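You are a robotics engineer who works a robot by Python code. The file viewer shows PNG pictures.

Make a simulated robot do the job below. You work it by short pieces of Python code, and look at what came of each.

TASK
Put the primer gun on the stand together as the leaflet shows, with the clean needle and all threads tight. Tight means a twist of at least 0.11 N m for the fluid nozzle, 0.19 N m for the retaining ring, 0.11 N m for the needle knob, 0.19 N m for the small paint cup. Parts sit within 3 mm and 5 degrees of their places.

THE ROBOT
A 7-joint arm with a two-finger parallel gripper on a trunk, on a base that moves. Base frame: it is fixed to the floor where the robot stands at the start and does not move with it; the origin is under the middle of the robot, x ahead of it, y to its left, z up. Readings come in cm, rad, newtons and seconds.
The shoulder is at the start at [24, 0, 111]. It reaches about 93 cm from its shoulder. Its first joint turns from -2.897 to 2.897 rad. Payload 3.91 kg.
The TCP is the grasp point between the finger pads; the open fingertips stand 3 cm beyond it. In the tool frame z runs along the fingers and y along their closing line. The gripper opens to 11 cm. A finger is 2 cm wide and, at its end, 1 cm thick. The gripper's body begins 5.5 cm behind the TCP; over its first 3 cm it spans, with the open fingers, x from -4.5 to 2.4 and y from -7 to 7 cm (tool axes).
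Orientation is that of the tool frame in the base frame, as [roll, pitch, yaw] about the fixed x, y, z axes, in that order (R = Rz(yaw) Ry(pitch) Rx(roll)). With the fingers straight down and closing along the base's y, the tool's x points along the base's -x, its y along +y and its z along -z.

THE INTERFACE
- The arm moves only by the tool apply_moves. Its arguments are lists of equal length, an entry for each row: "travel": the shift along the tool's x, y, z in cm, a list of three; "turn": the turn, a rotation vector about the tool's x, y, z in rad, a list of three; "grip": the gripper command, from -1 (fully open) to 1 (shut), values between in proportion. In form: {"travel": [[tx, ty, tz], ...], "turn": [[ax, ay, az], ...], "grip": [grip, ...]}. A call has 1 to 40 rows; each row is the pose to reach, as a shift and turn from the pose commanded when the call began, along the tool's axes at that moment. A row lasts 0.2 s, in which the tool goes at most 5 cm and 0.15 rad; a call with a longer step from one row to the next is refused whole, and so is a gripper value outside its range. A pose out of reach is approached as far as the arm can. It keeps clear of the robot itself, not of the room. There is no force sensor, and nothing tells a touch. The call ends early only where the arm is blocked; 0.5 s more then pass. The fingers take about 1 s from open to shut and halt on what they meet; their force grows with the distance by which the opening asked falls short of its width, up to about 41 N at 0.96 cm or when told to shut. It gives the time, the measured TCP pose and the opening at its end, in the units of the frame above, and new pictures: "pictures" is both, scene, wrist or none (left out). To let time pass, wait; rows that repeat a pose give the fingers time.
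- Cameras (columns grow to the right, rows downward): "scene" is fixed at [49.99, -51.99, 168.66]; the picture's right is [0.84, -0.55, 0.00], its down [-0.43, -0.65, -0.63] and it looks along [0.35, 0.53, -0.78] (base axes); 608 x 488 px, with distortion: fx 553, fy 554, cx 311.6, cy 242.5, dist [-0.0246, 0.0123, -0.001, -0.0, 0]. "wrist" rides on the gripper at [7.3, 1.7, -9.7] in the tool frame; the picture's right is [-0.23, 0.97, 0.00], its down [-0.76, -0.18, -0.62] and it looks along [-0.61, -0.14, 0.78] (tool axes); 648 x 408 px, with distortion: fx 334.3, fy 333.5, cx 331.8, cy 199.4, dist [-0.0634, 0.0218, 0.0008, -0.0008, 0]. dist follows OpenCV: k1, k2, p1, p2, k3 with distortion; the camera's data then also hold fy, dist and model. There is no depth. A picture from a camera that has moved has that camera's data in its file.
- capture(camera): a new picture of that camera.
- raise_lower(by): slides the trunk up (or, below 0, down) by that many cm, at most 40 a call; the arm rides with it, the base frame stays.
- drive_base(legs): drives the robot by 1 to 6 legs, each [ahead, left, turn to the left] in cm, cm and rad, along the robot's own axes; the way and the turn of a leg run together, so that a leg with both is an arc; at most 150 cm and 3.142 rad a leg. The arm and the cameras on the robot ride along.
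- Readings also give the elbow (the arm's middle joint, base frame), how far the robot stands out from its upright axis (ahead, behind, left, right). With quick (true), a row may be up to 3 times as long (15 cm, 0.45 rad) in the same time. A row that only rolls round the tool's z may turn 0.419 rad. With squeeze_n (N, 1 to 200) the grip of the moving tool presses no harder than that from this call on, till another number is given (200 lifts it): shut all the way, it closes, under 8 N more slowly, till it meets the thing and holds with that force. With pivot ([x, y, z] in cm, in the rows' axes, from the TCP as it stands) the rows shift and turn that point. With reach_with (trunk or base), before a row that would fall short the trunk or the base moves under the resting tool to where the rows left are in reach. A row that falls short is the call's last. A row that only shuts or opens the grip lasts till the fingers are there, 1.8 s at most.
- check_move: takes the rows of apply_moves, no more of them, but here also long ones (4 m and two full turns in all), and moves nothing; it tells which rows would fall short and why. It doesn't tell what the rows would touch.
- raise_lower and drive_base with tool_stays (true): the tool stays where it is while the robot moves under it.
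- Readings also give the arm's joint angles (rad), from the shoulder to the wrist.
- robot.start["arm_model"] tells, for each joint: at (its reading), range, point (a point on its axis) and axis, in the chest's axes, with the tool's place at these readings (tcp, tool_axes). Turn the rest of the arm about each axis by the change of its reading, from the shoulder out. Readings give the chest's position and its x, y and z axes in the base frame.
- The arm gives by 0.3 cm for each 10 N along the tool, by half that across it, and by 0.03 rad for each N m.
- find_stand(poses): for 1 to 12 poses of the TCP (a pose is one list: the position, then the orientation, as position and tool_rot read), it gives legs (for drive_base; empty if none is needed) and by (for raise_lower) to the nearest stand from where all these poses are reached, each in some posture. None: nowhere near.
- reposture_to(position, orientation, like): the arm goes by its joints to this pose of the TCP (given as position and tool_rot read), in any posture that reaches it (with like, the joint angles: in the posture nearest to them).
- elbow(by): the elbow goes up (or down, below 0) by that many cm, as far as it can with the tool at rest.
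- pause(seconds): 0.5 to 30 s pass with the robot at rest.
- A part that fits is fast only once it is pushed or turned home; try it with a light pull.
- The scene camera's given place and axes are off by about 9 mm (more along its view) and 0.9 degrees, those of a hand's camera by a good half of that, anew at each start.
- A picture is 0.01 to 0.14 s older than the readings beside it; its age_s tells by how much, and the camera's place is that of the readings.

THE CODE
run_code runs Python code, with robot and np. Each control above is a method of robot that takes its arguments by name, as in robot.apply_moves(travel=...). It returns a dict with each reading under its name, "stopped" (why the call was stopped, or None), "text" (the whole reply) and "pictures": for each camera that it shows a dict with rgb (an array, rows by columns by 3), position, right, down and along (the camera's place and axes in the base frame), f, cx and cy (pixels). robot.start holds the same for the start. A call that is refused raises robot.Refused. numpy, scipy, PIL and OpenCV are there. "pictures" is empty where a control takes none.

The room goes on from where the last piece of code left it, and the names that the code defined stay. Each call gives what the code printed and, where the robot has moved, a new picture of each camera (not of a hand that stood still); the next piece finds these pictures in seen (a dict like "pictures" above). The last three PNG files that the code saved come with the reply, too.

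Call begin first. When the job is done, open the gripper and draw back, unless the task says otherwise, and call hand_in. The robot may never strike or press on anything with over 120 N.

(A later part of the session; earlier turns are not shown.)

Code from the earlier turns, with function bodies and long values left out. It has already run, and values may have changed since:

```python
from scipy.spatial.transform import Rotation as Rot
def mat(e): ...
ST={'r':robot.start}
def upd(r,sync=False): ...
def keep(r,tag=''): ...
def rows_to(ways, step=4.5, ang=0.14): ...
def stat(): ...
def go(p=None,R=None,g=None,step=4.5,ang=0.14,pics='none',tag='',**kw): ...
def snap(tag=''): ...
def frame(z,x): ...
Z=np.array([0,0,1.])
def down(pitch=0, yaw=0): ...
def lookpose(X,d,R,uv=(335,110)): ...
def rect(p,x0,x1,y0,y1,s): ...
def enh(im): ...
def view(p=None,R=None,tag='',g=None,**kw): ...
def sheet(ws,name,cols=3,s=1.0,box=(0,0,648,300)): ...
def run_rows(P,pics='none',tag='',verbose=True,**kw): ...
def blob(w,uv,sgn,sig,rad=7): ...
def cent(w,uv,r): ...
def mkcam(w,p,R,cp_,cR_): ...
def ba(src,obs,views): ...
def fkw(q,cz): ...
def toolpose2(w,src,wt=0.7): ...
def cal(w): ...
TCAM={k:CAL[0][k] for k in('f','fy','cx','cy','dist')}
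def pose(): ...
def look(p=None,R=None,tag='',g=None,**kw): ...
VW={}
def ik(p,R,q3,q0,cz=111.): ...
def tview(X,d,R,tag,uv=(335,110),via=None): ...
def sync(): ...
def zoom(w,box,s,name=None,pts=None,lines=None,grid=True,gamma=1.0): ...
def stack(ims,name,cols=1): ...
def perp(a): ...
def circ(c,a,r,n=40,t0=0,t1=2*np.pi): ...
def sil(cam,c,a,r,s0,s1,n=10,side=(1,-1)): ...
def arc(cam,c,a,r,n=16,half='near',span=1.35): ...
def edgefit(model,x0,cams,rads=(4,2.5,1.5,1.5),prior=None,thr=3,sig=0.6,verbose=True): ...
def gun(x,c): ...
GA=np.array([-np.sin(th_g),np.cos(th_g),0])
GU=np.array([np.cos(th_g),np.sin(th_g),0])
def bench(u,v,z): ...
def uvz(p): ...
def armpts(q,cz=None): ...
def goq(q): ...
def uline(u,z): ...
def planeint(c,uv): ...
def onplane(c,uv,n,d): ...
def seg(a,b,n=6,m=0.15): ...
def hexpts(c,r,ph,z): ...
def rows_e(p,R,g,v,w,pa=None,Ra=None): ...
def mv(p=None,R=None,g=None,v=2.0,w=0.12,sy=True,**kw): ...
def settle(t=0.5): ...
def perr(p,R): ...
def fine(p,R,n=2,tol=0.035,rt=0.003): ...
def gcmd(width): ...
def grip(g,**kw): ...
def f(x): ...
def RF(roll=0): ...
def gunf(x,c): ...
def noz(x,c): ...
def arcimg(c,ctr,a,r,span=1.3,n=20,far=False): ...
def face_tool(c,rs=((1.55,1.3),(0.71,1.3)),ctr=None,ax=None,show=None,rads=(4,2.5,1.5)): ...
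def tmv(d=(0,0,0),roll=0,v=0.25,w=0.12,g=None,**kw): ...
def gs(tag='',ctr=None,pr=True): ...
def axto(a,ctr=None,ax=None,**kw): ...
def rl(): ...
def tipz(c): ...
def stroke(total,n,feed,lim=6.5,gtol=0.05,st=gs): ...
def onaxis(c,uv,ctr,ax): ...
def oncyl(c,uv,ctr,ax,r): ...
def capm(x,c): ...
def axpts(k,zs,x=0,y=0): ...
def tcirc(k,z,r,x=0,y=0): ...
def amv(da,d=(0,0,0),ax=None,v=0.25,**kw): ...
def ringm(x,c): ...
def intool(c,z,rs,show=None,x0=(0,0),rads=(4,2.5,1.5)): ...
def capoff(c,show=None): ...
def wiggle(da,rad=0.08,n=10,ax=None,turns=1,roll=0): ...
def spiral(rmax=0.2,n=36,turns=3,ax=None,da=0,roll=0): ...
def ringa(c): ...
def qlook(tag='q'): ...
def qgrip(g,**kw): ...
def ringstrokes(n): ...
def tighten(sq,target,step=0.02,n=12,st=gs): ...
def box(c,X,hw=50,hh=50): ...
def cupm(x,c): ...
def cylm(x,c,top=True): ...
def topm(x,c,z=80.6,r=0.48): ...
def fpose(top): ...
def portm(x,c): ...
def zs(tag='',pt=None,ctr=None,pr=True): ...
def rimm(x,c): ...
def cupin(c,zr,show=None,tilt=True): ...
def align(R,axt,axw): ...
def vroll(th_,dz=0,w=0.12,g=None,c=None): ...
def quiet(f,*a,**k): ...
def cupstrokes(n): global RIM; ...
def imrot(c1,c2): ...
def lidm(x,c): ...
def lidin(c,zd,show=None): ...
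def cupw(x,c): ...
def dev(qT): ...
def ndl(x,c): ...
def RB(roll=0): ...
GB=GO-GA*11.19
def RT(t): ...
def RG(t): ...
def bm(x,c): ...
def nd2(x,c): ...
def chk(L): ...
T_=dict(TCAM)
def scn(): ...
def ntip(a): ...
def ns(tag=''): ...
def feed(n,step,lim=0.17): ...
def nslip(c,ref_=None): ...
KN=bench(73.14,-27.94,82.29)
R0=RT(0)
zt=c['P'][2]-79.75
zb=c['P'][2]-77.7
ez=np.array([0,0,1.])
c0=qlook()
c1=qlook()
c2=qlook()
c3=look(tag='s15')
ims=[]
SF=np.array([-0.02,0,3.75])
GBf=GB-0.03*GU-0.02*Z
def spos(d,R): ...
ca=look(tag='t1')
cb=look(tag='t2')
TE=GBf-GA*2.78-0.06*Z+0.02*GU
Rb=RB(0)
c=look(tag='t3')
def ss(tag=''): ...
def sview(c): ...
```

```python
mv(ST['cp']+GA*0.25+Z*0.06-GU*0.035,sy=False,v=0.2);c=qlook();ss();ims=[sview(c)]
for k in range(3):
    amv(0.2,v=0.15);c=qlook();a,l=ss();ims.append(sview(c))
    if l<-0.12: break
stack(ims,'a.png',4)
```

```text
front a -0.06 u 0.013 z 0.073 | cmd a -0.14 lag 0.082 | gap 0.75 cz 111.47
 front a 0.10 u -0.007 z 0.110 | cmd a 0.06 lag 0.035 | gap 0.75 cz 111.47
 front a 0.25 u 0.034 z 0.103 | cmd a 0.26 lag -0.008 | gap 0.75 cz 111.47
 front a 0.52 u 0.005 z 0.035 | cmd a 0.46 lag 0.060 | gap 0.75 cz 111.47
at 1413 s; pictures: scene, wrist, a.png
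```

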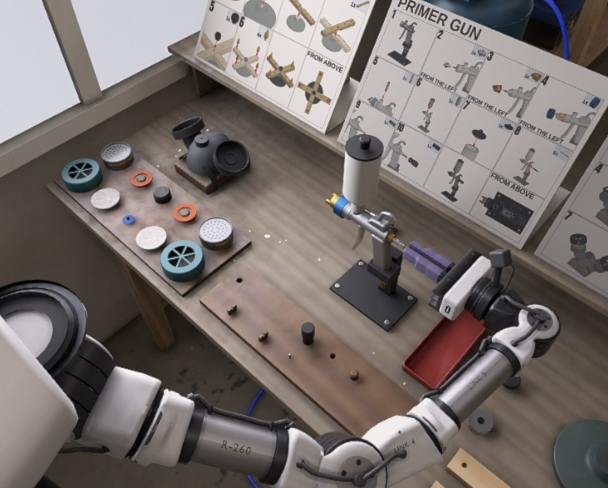

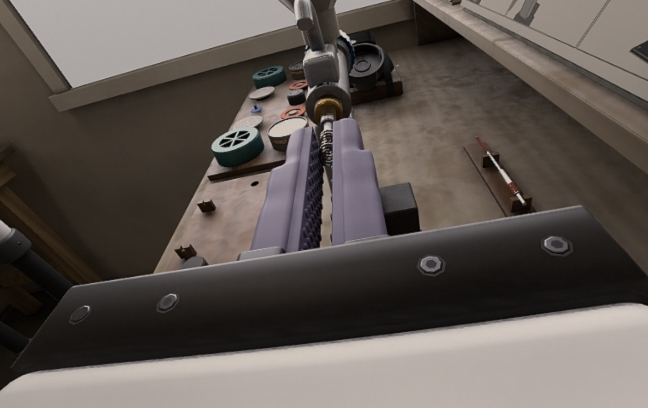

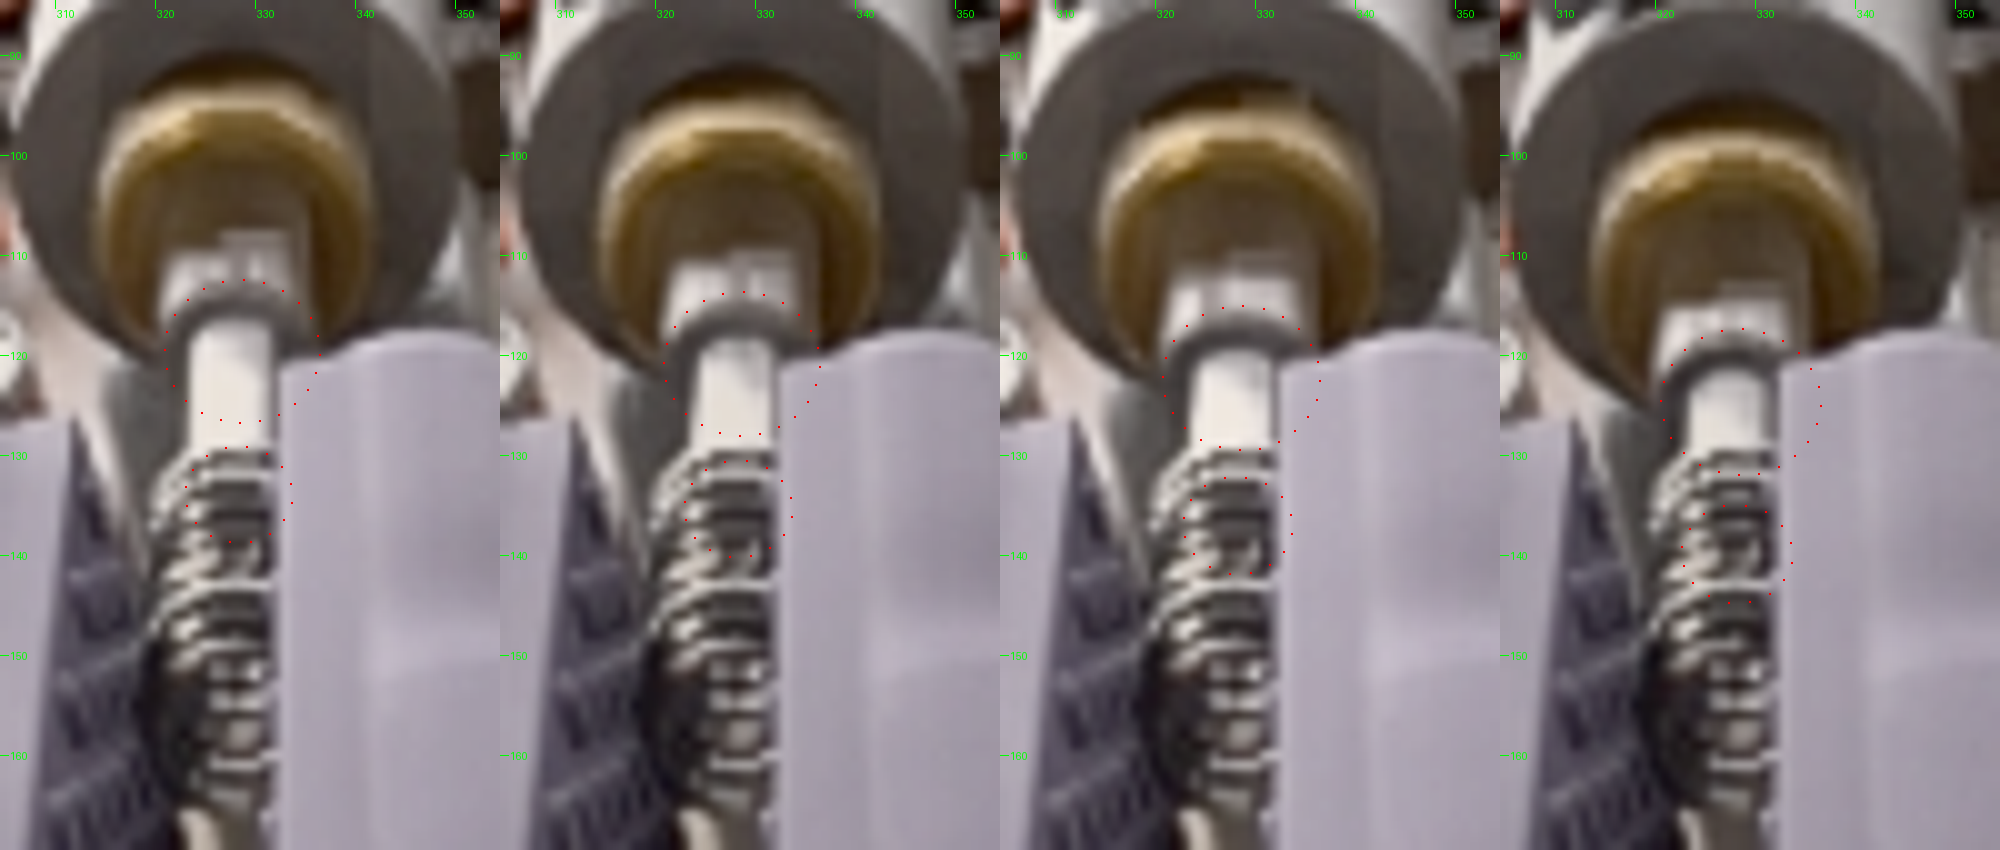

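```python
ims=[]
for k,d in enumerate([0.3,0.3,0.25,0.15,0.12,0.12,0.1]):
    P,R=pose();X=P+R@SF-TE;corr=-(GU*(X@GU)+Z*(X[2]-0.03))*0.3
    mv(ST['cp']+GA*d+corr,sy=False,v=0.15);c=qlook();a,l=ss();ims.append(sview(c))
    if l<-0.14: break
stack(ims[-4:],'b.png',4)
```

```text
front a 0.80 u -0.030 z 0.047 | cmd a 0.76 lag 0.036 | gap 0.75 cz 111.47
 front a 1.15 u 0.030 z 0.008 | cmd a 1.06 lag 0.089 | gap 0.75 cz 111.47
 front a 1.34 u -0.040 z 0.094 | cmd a 1.31 lag 0.029 | gap 0.75 cz 111.47
 front a 1.47 u -0.028 z 0.041 | cmd a 1.46 lag 0.008 | gap 0.75 cz 111.47
 front a 1.52 u -0.050 z 0.061 | cmd a 1.58 lag -0.062 | gap 0.75 cz 111.47
 front a 1.54 u -0.021 z 0.013 | cmd a 1.70 lag -0.158 | gap 0.75 cz 111.47
at 1420 s; pictures: scene, wrist, b.png
```

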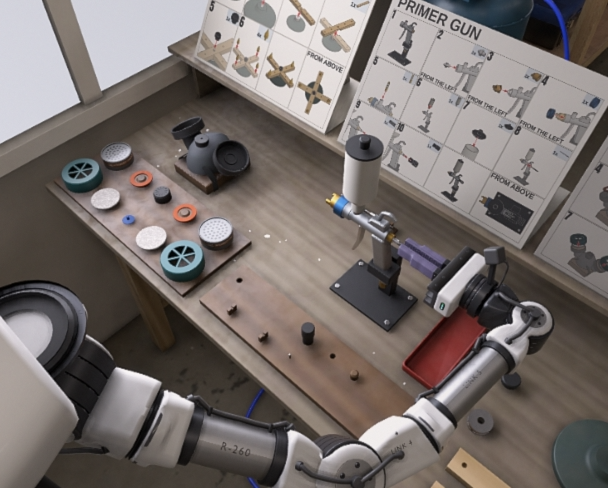

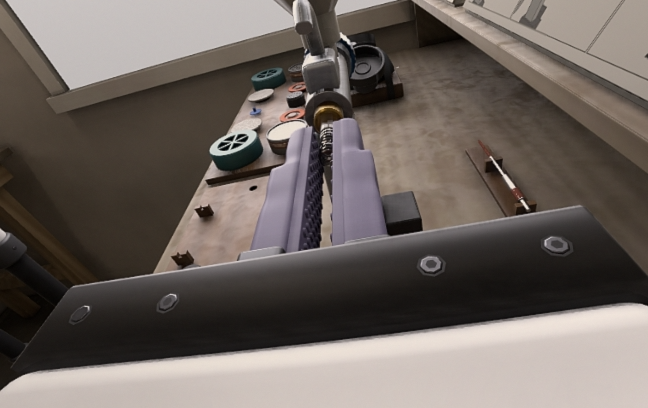

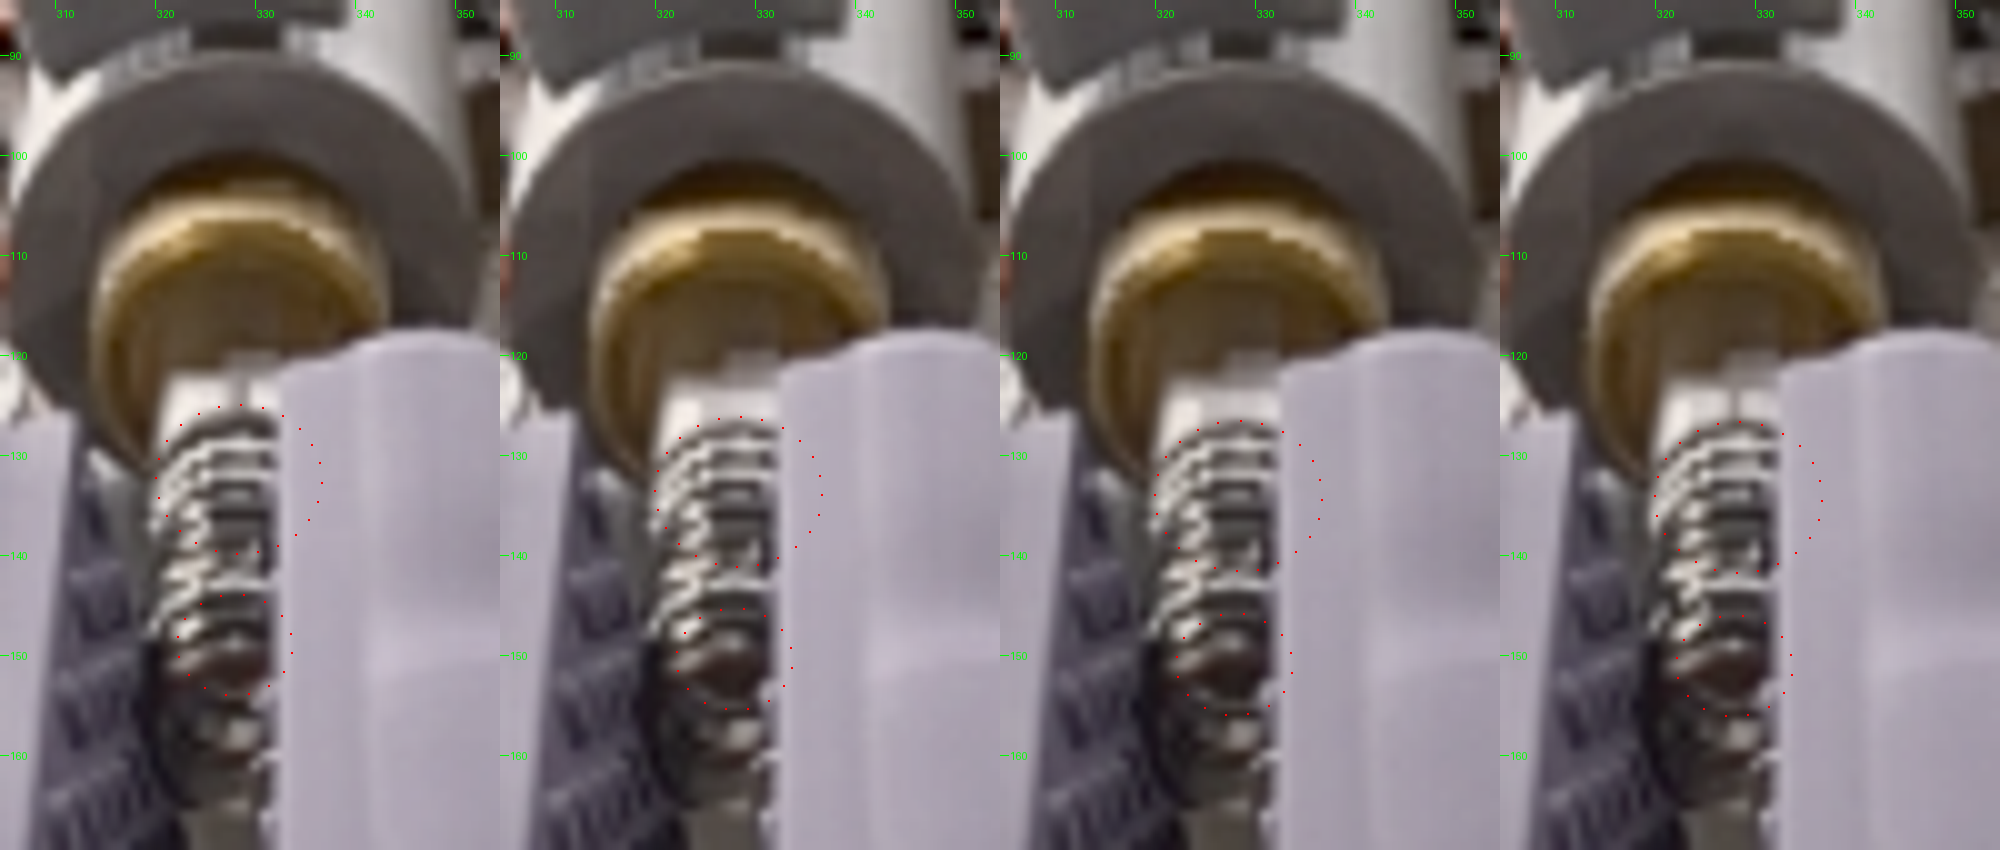

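```python
amv(-0.13,v=0.1);settle();ss();grip(gcmd(2.0));c1=qlook()
amv(-2.5,v=0.3)
Rg=RG(0.53);mv(GBf-GA*7.0-Rg@np.array([0,0,2.25])+Z*1.0,Rg,v=0.8,w=0.12);c2=look(tag='t5')
stack([sview(c1),zoom(c2,(275,0,355,125),7,pts=[GBf-GA*d for d in (0,1.22,2.77,3.27)],gamma=0.8)],'a.png',2)
```

```text
front a 1.50 u 0.040 z 0.025 | cmd a 1.57 lag -0.066 | gap 0.75 cz 111.47
gap 2.03
t5 t 1429.0 P [ 97.095 -16.697  98.948] P-cmd [-0.032 -0.003 -0.014] rot [-1.758 -3.052 -0.787] gap 2.03 q [ 1.14   1.583 -1.445  1.363 -1.072  1.569 -1.319] cz 111.29
at 1429 s; pictures: scene, wrist, a.png
```

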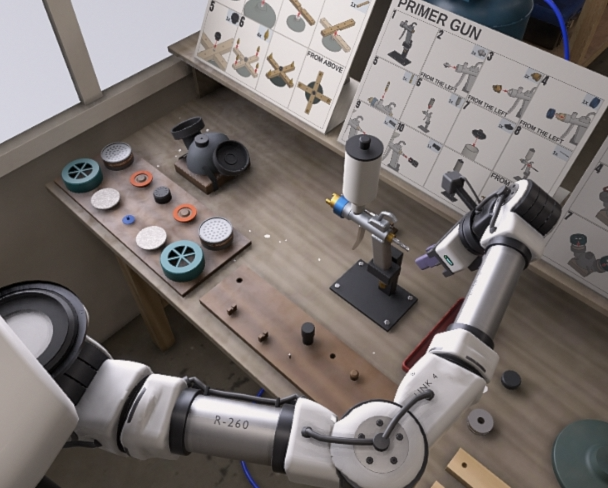

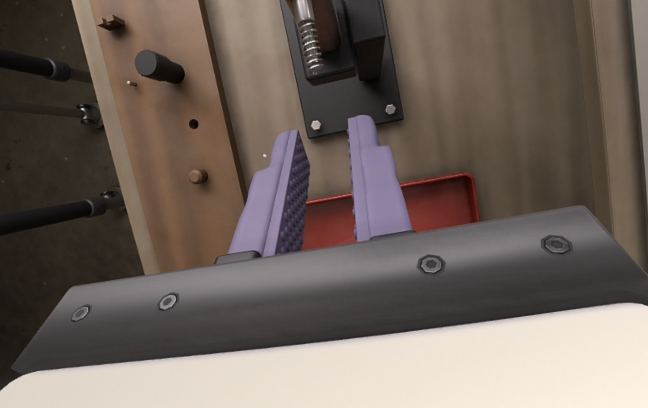

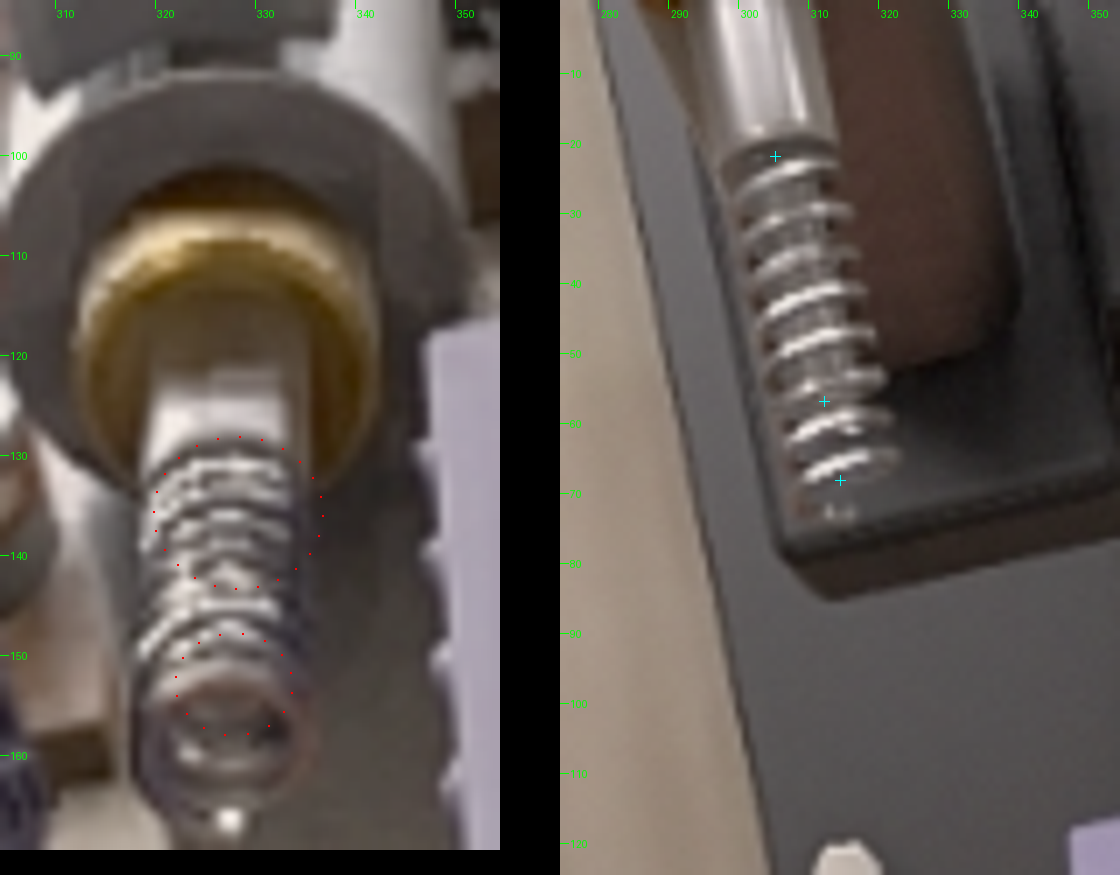

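```python
amv(-2,v=0.8)
mv(bench(78,-38,100),RT(0.3),v=2.0,g=gcmd(4.2))
mv(KN+Z*8,R0,v=1.5);mv(KN+Z*4.2,R0,v=0.45);fine(KN+Z*4.2,R0);c=look(tag='k1')
def knm(x,c):
    o=bench(x[0],x[1],0);zt,rt,rb,rk=x[2:6]
    return [circ(o+Z*zt,Z,rt,30)]+sil(c,o,Z,rb,77.9,79.0,6)+[arc(c,o+Z*x[6],Z,rb,12,'near',1.2)]+sil(c,o,Z,rk,80.6,81.8,6)
cs=[VW[t] for t in ['s10','s11','s12','s13','s15','k1']]
xk=edgefit(knm,[73.14,-27.94,82.29,1.05,0.95,1.15,77.7],cs,rads=(3,2,1.3),thr=2)
stack([zoom(c,box(c,KN-Z*1.5,50,50),5,lines=knm(xk,c),gamma=0.6) for c in cs],'b.png',3)
```

```text
fine [-0.058  0.028 -0.053] [ 3.098 -3.055 -4.971] q [ 1.201  1.726 -1.778  2.248 -1.58   1.309 -0.534] cz 111.34
k1 t 1440.3 P [77.75  -8.721 86.455] P-cmd [-0.002  0.009  0.016] rot [-3.933  2.805  0.168] gap 4.23 q [ 1.201  1.726 -1.778  2.248 -1.58   1.309 -0.534] cz 111.34
fit [ 73.105 -27.932  82.535   1.105   1.046   1.24   77.751] med 0.30366951803618214 n 341 / 396
at 1440 s; pictures: scene, wrist, b.png
```

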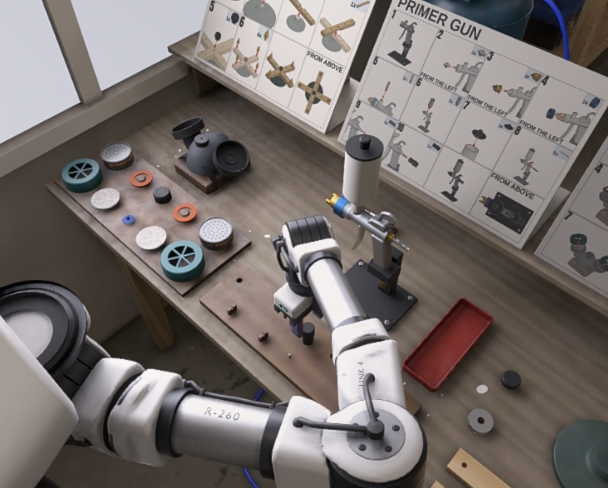

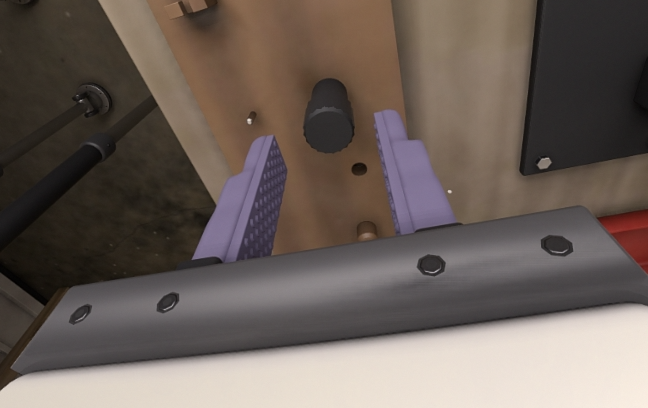

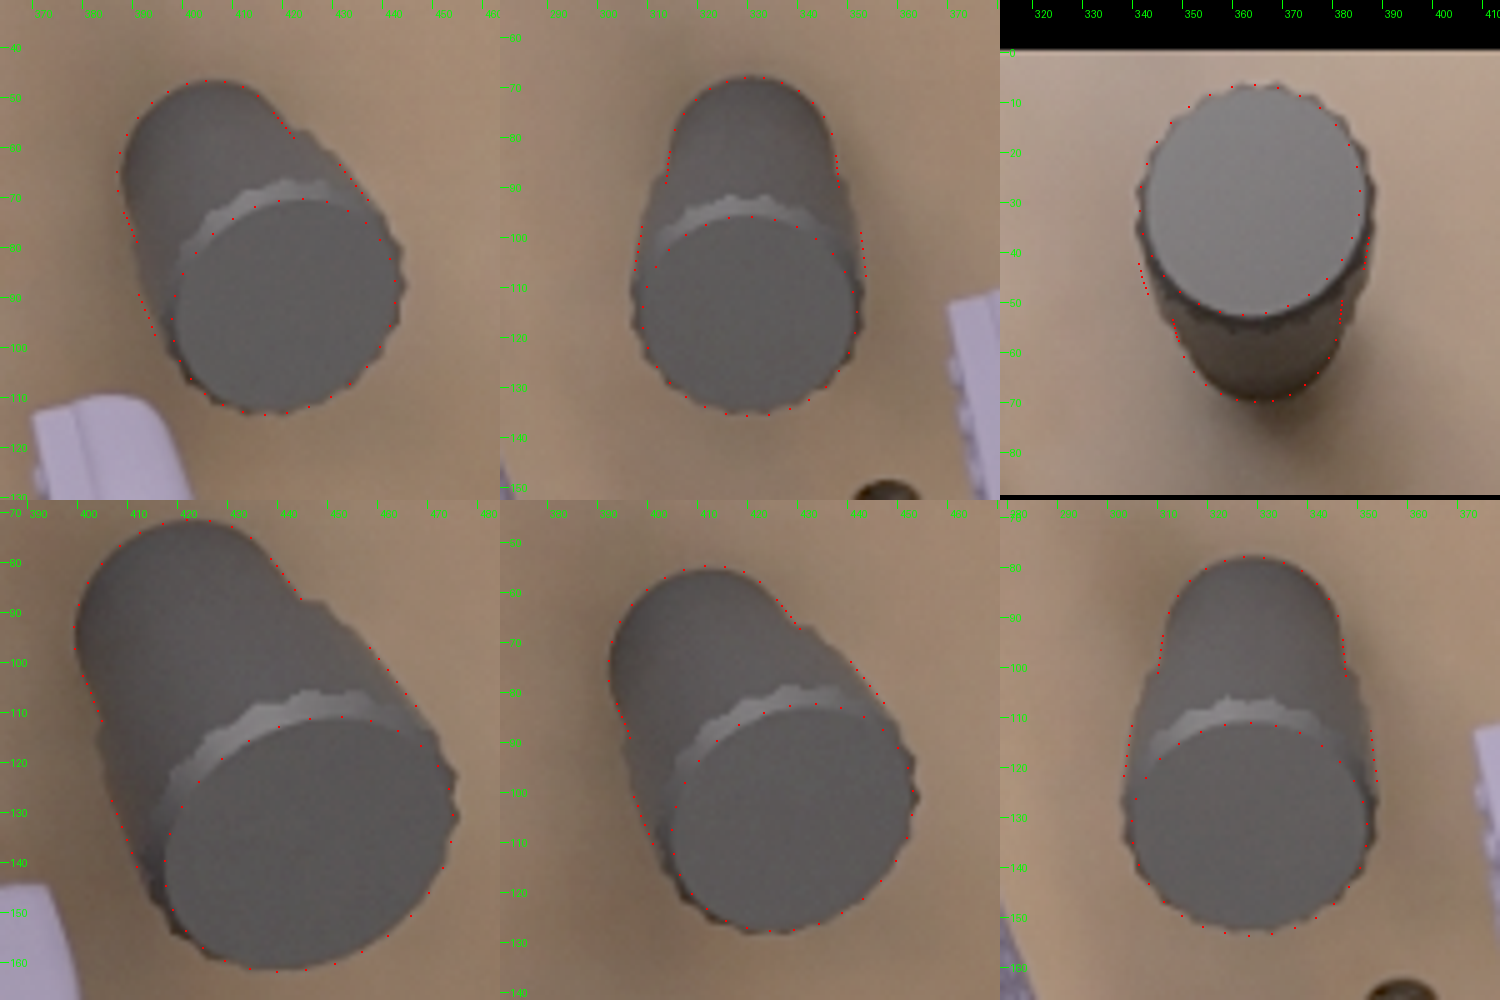

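```python
KN=bench(73.105,-27.932,82.52);Pg=KN+Z*0.7
mv(ST['cp']+(Pg+Z*0.5-c['P']),sy=False,v=0.3);fine(Pg+Z*0.5,R0);mv(ST['cp']-Z*0.5,sy=False,v=0.2);fine(Pg,R0)
c=look(tag='k2')
def kin(c,zt,show=None,x0=(0,0,0,0)):
    T_=dict(TCAM);T_['rgb']=c['rgb']
    mdl=lambda x,c:[arc(c,np.array([x[0],x[1],zt]),ez,1.105,14,'near',0.8),arc(c,np.array([x[0],x[1],zt]),ez,1.11,14,'far',0.8),arc(c,np.array([x[2],x[3],zt+4.78]),ez,1.046,20,'near',1.2)]
    x=edgefit(mdl,x0,[T_],rads=(3,2,1.3),thr=2,verbose=False);print('knob top, mouth in tool',x)
    return x,zoom(T_,(285,85,375,210),7,show,lines=mdl(x,T_),gamma=0.6)
x,im=kin(c,c['P'][2]-82.52,'a.png')
```

```text
fine [-0.111 -0.128 -0.074] [-3.419  3.365  2.746] q [ 1.183  1.693 -1.847  2.232 -1.641  1.283 -0.532] cz 111.34
fine [ 0.003  0.013 -0.023] [ 4.456 -3.357 -5.042] q [ 1.183  1.684 -1.855  2.231 -1.658  1.272 -0.522] cz 111.34
k2 t 1448.9 P [77.742 -8.704 83.202] P-cmd [ 0.078 -0.018  0.019] rot [-6.509  6.668  1.613] gap 4.23 q [ 1.183  1.684 -1.855  2.231 -1.656  1.272 -0.522] cz 111.34
knob top, mouth in tool [0.046 0.047 0.019 0.022]
at 1449 s; pictures: scene, wrist, a.png
```

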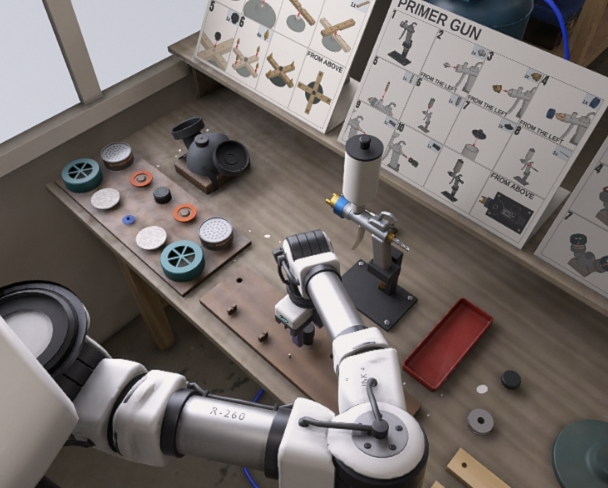

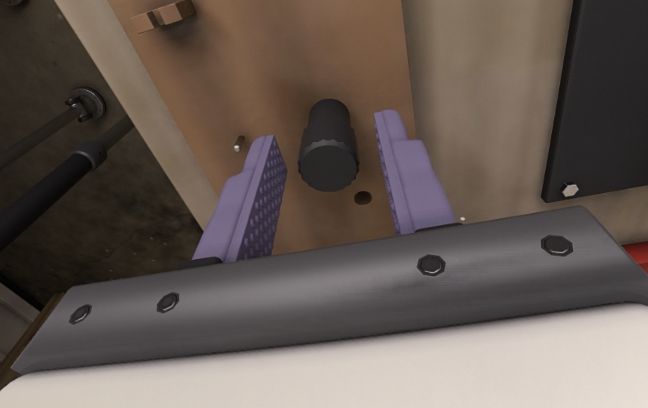

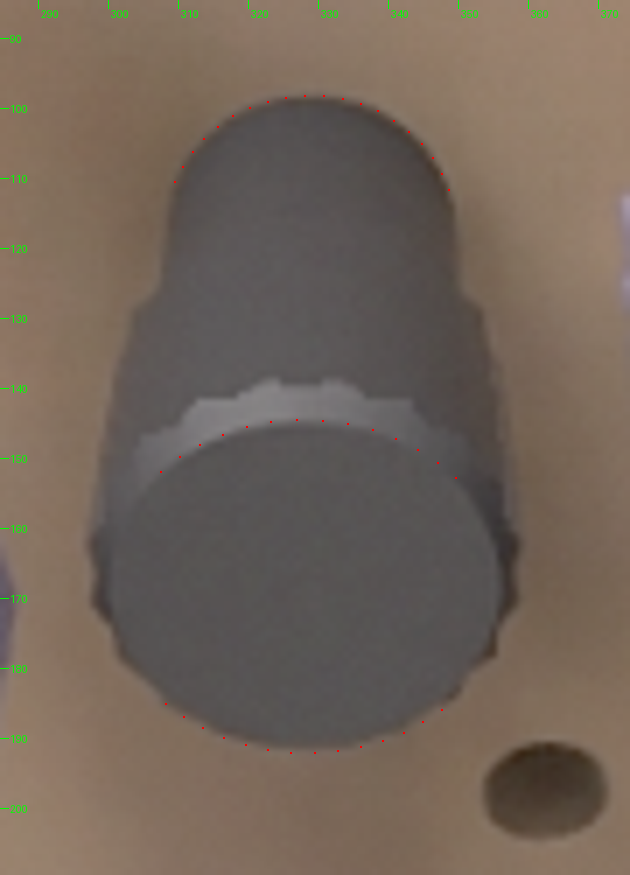

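```python
zk=c['P'][2]-82.52
grip(gcmd(3.0));grip(1,squeeze_n=5);grip(1,squeeze_n=18);c1=qlook();x1,i1=kin(c1,zk)
mv(ST['cp']+Z*1.5,sy=False,v=0.2);c2=qlook();x2,i2=kin(c2,zk)
mv(ST['cp']+Z*4,sy=False,v=0.5);c3=look(tag='k3');x3,i3=kin(c3,zk)
stack([i1,i2,i3],'b.png',3)
```

```text
gap 3.03
gap 2.45
gap 2.43
knob top, mouth in tool [ 0.022 -0.     0.017 -0.007]
knob top, mouth in tool [ 0.024 -0.     0.016 -0.006]
k3 t 1459.3 P [77.746 -8.703 88.719] P-cmd [ 0.082 -0.017  0.037] rot [-1.353  1.924 -3.945] gap 2.43 q [ 1.208  1.761 -1.728  2.251 -1.517  1.332 -0.55 ] cz 111.34
knob top, mouth in tool [ 0.023 -0.     0.016 -0.006]
at 1459 s; pictures: scene, wrist, b.png
```

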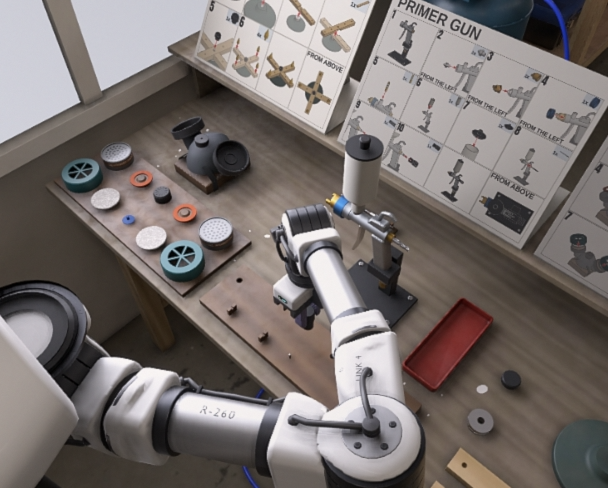

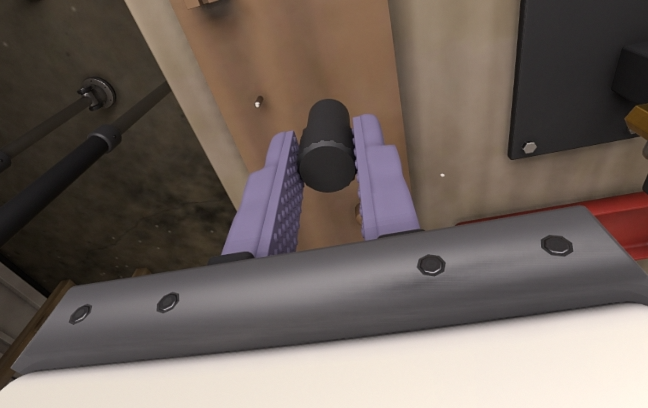

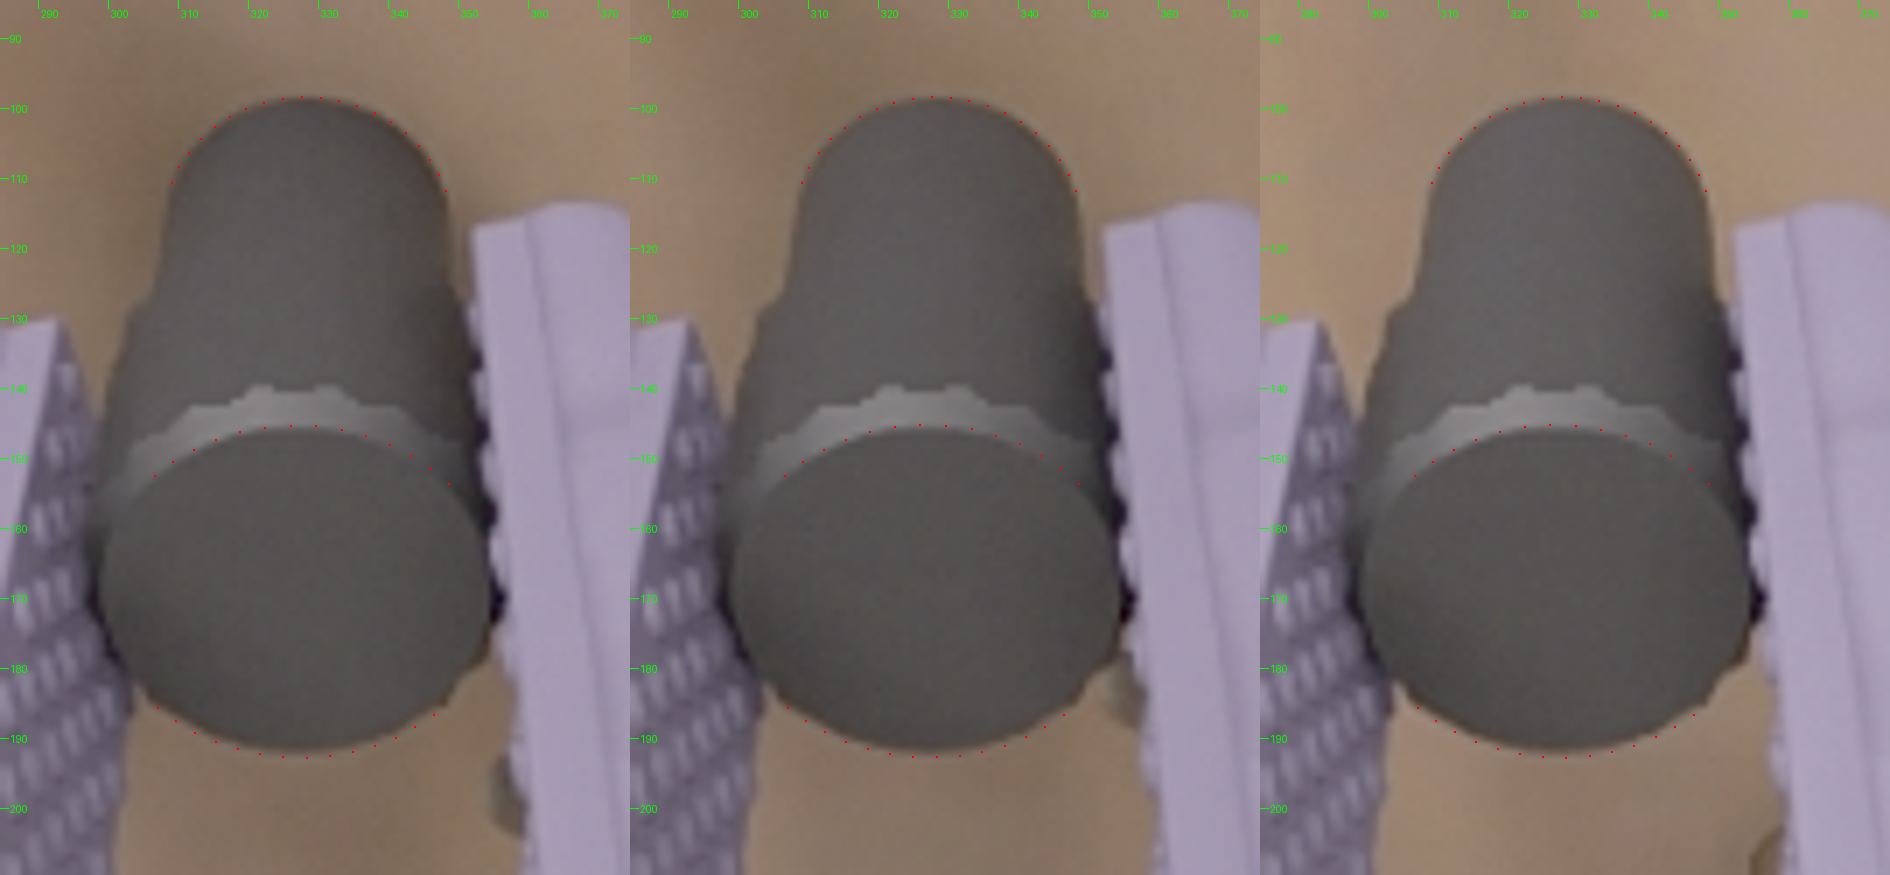

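```python
KM=np.array([0.018,-0.005,zk+4.8]);print(KM)
GBk=GB-0.02*GU-0.02*Z
def kpos(a,R): return GBk+GA*a-R@KM
def ks(tag='',pr=True):
    P,R=pose();X=P+R@KM-GBk;C=ST['cp']+ST['cR']@KM-GBk;a=R[:,2];roll=Rot.from_matrix(RB(0).T@R).as_rotvec()[2]
    if pr: print('%s mouth a %.3f u %.3f z %.3f | cmd a %.2f lag %.3f | dir %.4f %.4f | roll %.2f rlag %.1f | gap %.2f cz %.2f'%(tag,X@GA,X@GU,X[2],C@GA,(X-C)@GA,a@GU,a[2],roll,rl(),ST['r']['finger_gap'],ST['r']['chest position'][2]))
    return X@GA,(X-C)@GA
mv(ST['cp']+Z*7,sy=False,v=1.2)
mv(bench(76,-40,103),RT(0.2),v=2.0)
mv(bench(85,-46,101),RG(1.0),v=2.0)
Rb=RB(0)
mv(kpos(-5.2,Rb),Rb,v=1.2);fine(kpos(-5.0,Rb),Rb);ca=look(tag='k4');ks()
xa,ia=kin(ca,zk)
s=scn()
stack([zoom(ca,(295,55,365,135),10,lines=[circ(GBk,GA,0.75,30),circ(GBk+GA*1.0,GA,1.25,40)],gamma=0.7),zoom(s,(375,220,445,285),10,pts=[GBk,GBk-GA*3.3,s['P']+s['R']@KM],gamma=0.7)],'a.png',2)
```

```text
[ 0.018 -0.005  5.482]
fine [0.038 0.043 0.005] [ 2.476  5.174 -1.354] q [ 1.038  1.171 -1.223  0.85  -0.525  1.827 -1.587] cz 111.34
k4 t 1470.6 P [ 97.757 -18.914  96.015] P-cmd [0.071 0.001 0.108] rot [-3.81   0.263  1.445] gap 2.43 q [ 1.038  1.171 -1.223  0.85  -0.525  1.827 -1.587] cz 111.34
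 mouth a -4.968 u 0.056 z 0.026 | cmd a -4.95 lag -0.022 | dir 0.0016 0.0038 | roll 0.00 rlag 1.4 | gap 2.43 cz 111.34
knob top, mouth in tool [ 0.023  0.028  0.022 -0.005]
at 1471 s; pictures: scene, wrist, a.png
```

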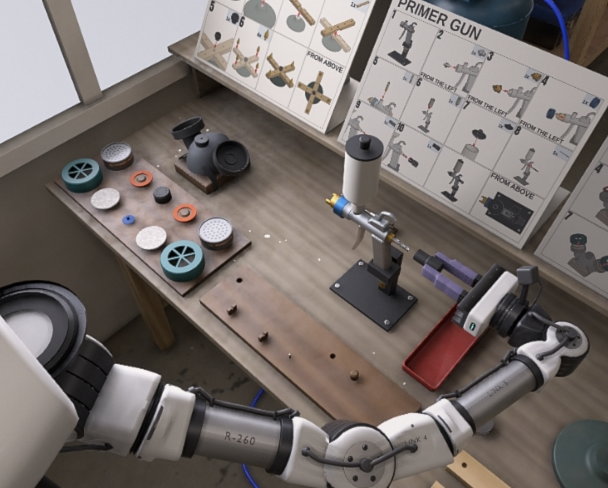

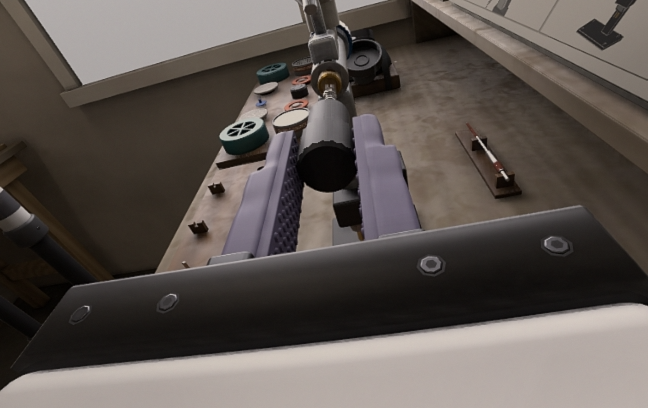

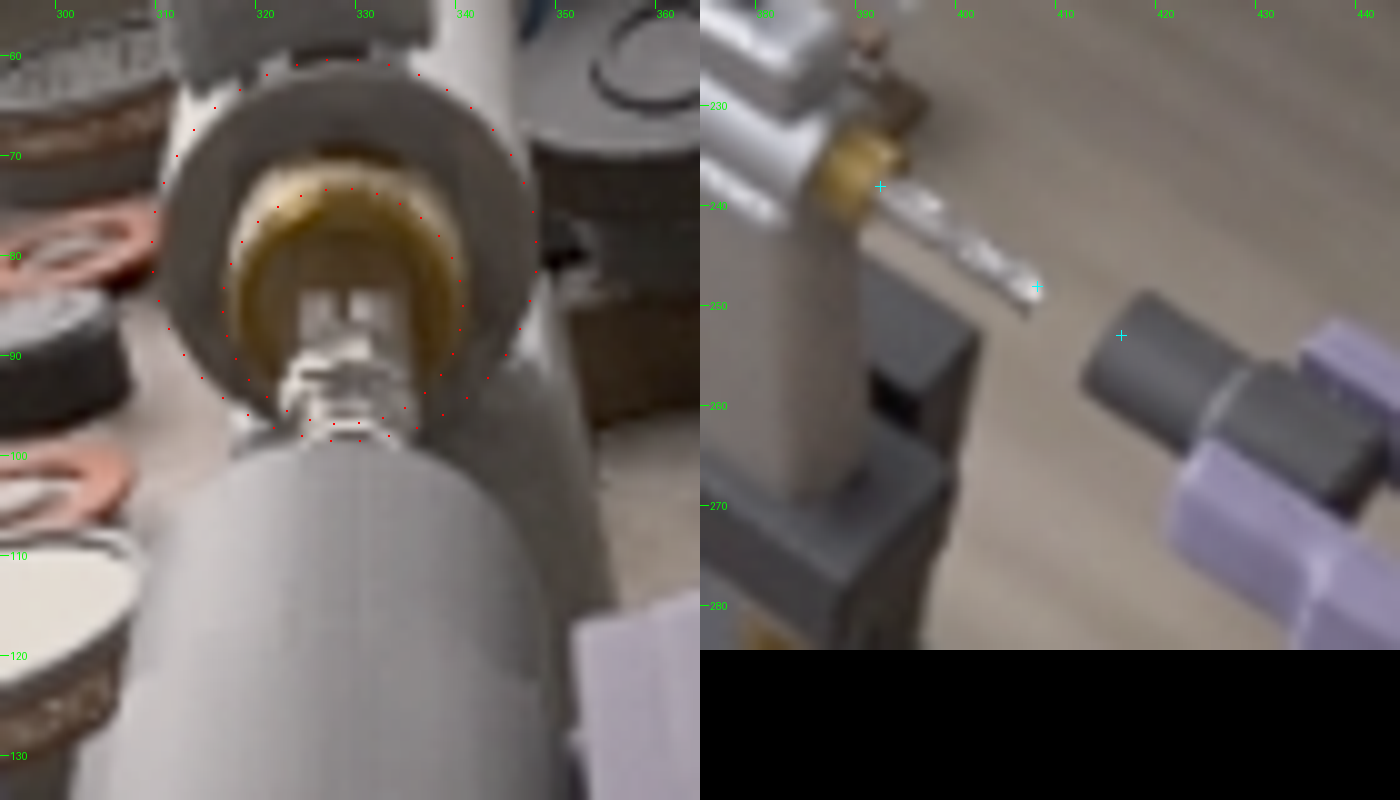

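```python
def kfeed(steps,lim=0.14,zt=0.0):
    for d in steps:
        P,R=pose();X=P+R@KM-GBk;corr=-(GU*(X@GU)+Z*(X[2]-zt))*0.4
        mv(ST['cp']+GA*d+corr,sy=False,v=0.25);settle();a,l=ks()
        if l<-lim: print('resist');return True
    return False
r_=kfeed([1.0,0.5,0.6,0.6,0.6,0.6,0.45],zt=-0.02)
ca=look(tag='k5')
if not r_:
    Rb=RB(-1.35);mv(kpos(-0.6,Rb),Rb,v=0.3,w=0.1);fine(kpos(-0.6,Rb),Rb);cb=look(tag='k6');ks()
    stack([zoom(c,(295,70,365,135),10,lines=[circ(GBk,GA,0.75,30),circ(GBk+GA*1.0,GA,1.25,40)],gamma=0.7) for c in (ca,cb)],'b.png',2)
```

```text
mouth a -4.010 u -0.047 z -0.044 | cmd a -3.95 lag -0.065 | dir 0.0002 0.0034 | roll 0.00 rlag 0.4 | gap 2.43 cz 111.34
 mouth a -3.458 u -0.010 z -0.078 | cmd a -3.45 lag -0.013 | dir 0.0002 0.0036 | roll 0.01 rlag 2.6 | gap 2.43 cz 111.34
 mouth a -2.931 u -0.002 z -0.046 | cmd a -2.85 lag -0.086 | dir 0.0016 0.0046 | roll 0.00 rlag 1.3 | gap 2.43 cz 111.34
 mouth a -2.304 u 0.033 z -0.023 | cmd a -2.25 lag -0.058 | dir 0.0023 0.0046 | roll 0.00 rlag 1.6 | gap 2.43 cz 111.34
 mouth a -1.630 u 0.072 z -0.017 | cmd a -1.65 lag 0.015 | dir 0.0005 0.0032 | roll 0.00 rlag 1.2 | gap 2.43 cz 111.24
 mouth a -1.056 u -0.009 z -0.048 | cmd a -1.05 lag -0.011 | dir 0.0015 0.0048 | roll 0.00 rlag 1.4 | gap 2.43 cz 111.24
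 mouth a -0.694 u -0.042 z 0.005 | cmd a -0.60 lag -0.098 | dir 0.0018 0.0039 | roll 0.00 rlag 1.5 | gap 2.43 cz 111.24
k5 t 1482.6 P [ 96.582 -14.811  96.006] P-cmd [ 0.035 -0.095  0.064] rot [-3.935  0.244  1.558] gap 2.43 q [ 1.084  1.133 -1.264  1.038 -0.522  1.693 -1.545] cz 111.24
fine [ 0.011  0.01  -0.016] [0.895 0.626 1.217] q [ 1.016  1.016 -1.     1.035 -0.738  1.773 -2.791] cz 111.23
k6 t 1488.7 P [ 96.649 -14.701  96.003] P-cmd [ 0.001  0.117 -0.029] rot [-1.178  1.726  2.028] gap 2.43 q [ 1.016  1.016 -1.     1.035 -0.738  1.773 -2.791] cz 111.23
 mouth a -0.593 u 0.006 z -0.010 | cmd a -0.72 lag 0.127 | dir -0.0012 0.0010 | roll -1.35 rlag 1.9 | gap 2.43 cz 111.23
at 1489 s; pictures: scene, wrist, b.png
```

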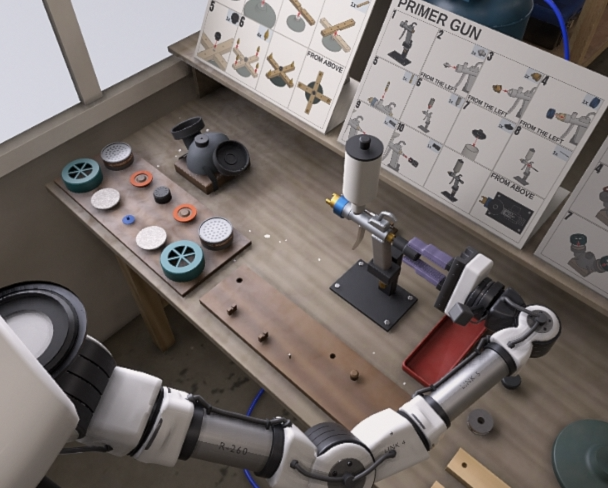

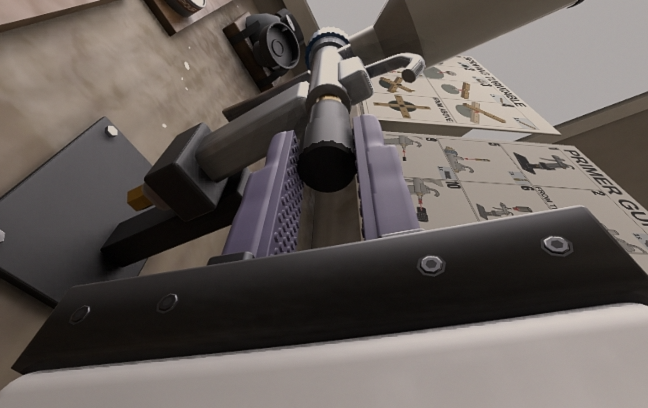

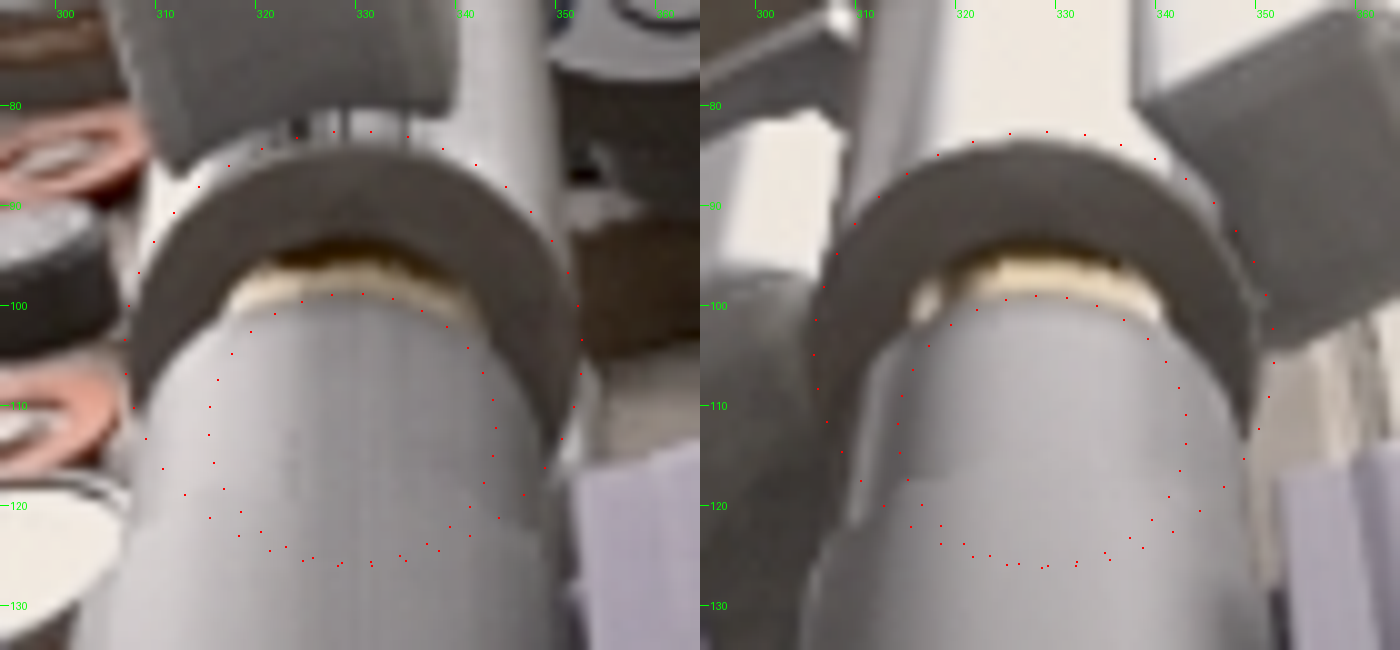

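```python
GBk=GBk-0.04*Z
mv(ST['cp']-0.03*Z+GA*0.3,sy=False,v=0.2);settle();ks()
r_=kfeed([0.25,0.15,0.15,0.15,0.15,0.15,0.15],lim=0.13)
c=qlook();x,i=kin(c,zk,'a.png')
```

```text
mouth a -0.404 u -0.008 z 0.032 | cmd a -0.42 lag 0.016 | dir 0.0010 0.0013 | roll -1.35 rlag 2.4 | gap 2.43 cz 111.23
 mouth a -0.131 u 0.076 z 0.033 | cmd a -0.17 lag 0.038 | dir -0.0001 -0.0007 | roll -1.35 rlag 2.4 | gap 2.43 cz 111.23
 mouth a 0.106 u 0.031 z -0.013 | cmd a -0.02 lag 0.126 | dir -0.0001 0.0006 | roll -1.35 rlag 3.1 | gap 2.43 cz 111.23
 mouth a 0.108 u -0.056 z -0.032 | cmd a 0.13 lag -0.022 | dir 0.0000 -0.0005 | roll -1.35 rlag 1.5 | gap 2.43 cz 111.23
 mouth a 0.269 u -0.032 z 0.071 | cmd a 0.28 lag -0.011 | dir -0.0011 0.0007 | roll -1.35 rlag 1.3 | gap 2.43 cz 111.23
 mouth a 0.310 u -0.034 z 0.096 | cmd a 0.43 lag -0.120 | dir -0.0015 0.0005 | roll -1.35 rlag 1.0 | gap 2.43 cz 111.23
 mouth a 0.331 u -0.046 z 0.022 | cmd a 0.58 lag -0.250 | dir -0.0014 0.0022 | roll -1.35 rlag 0.6 | gap 2.43 cz 111.17
resist
knob top, mouth in tool [ 0.046 -0.031  0.025 -0.01 ]
at 1496 s; pictures: scene, wrist, a.png
```

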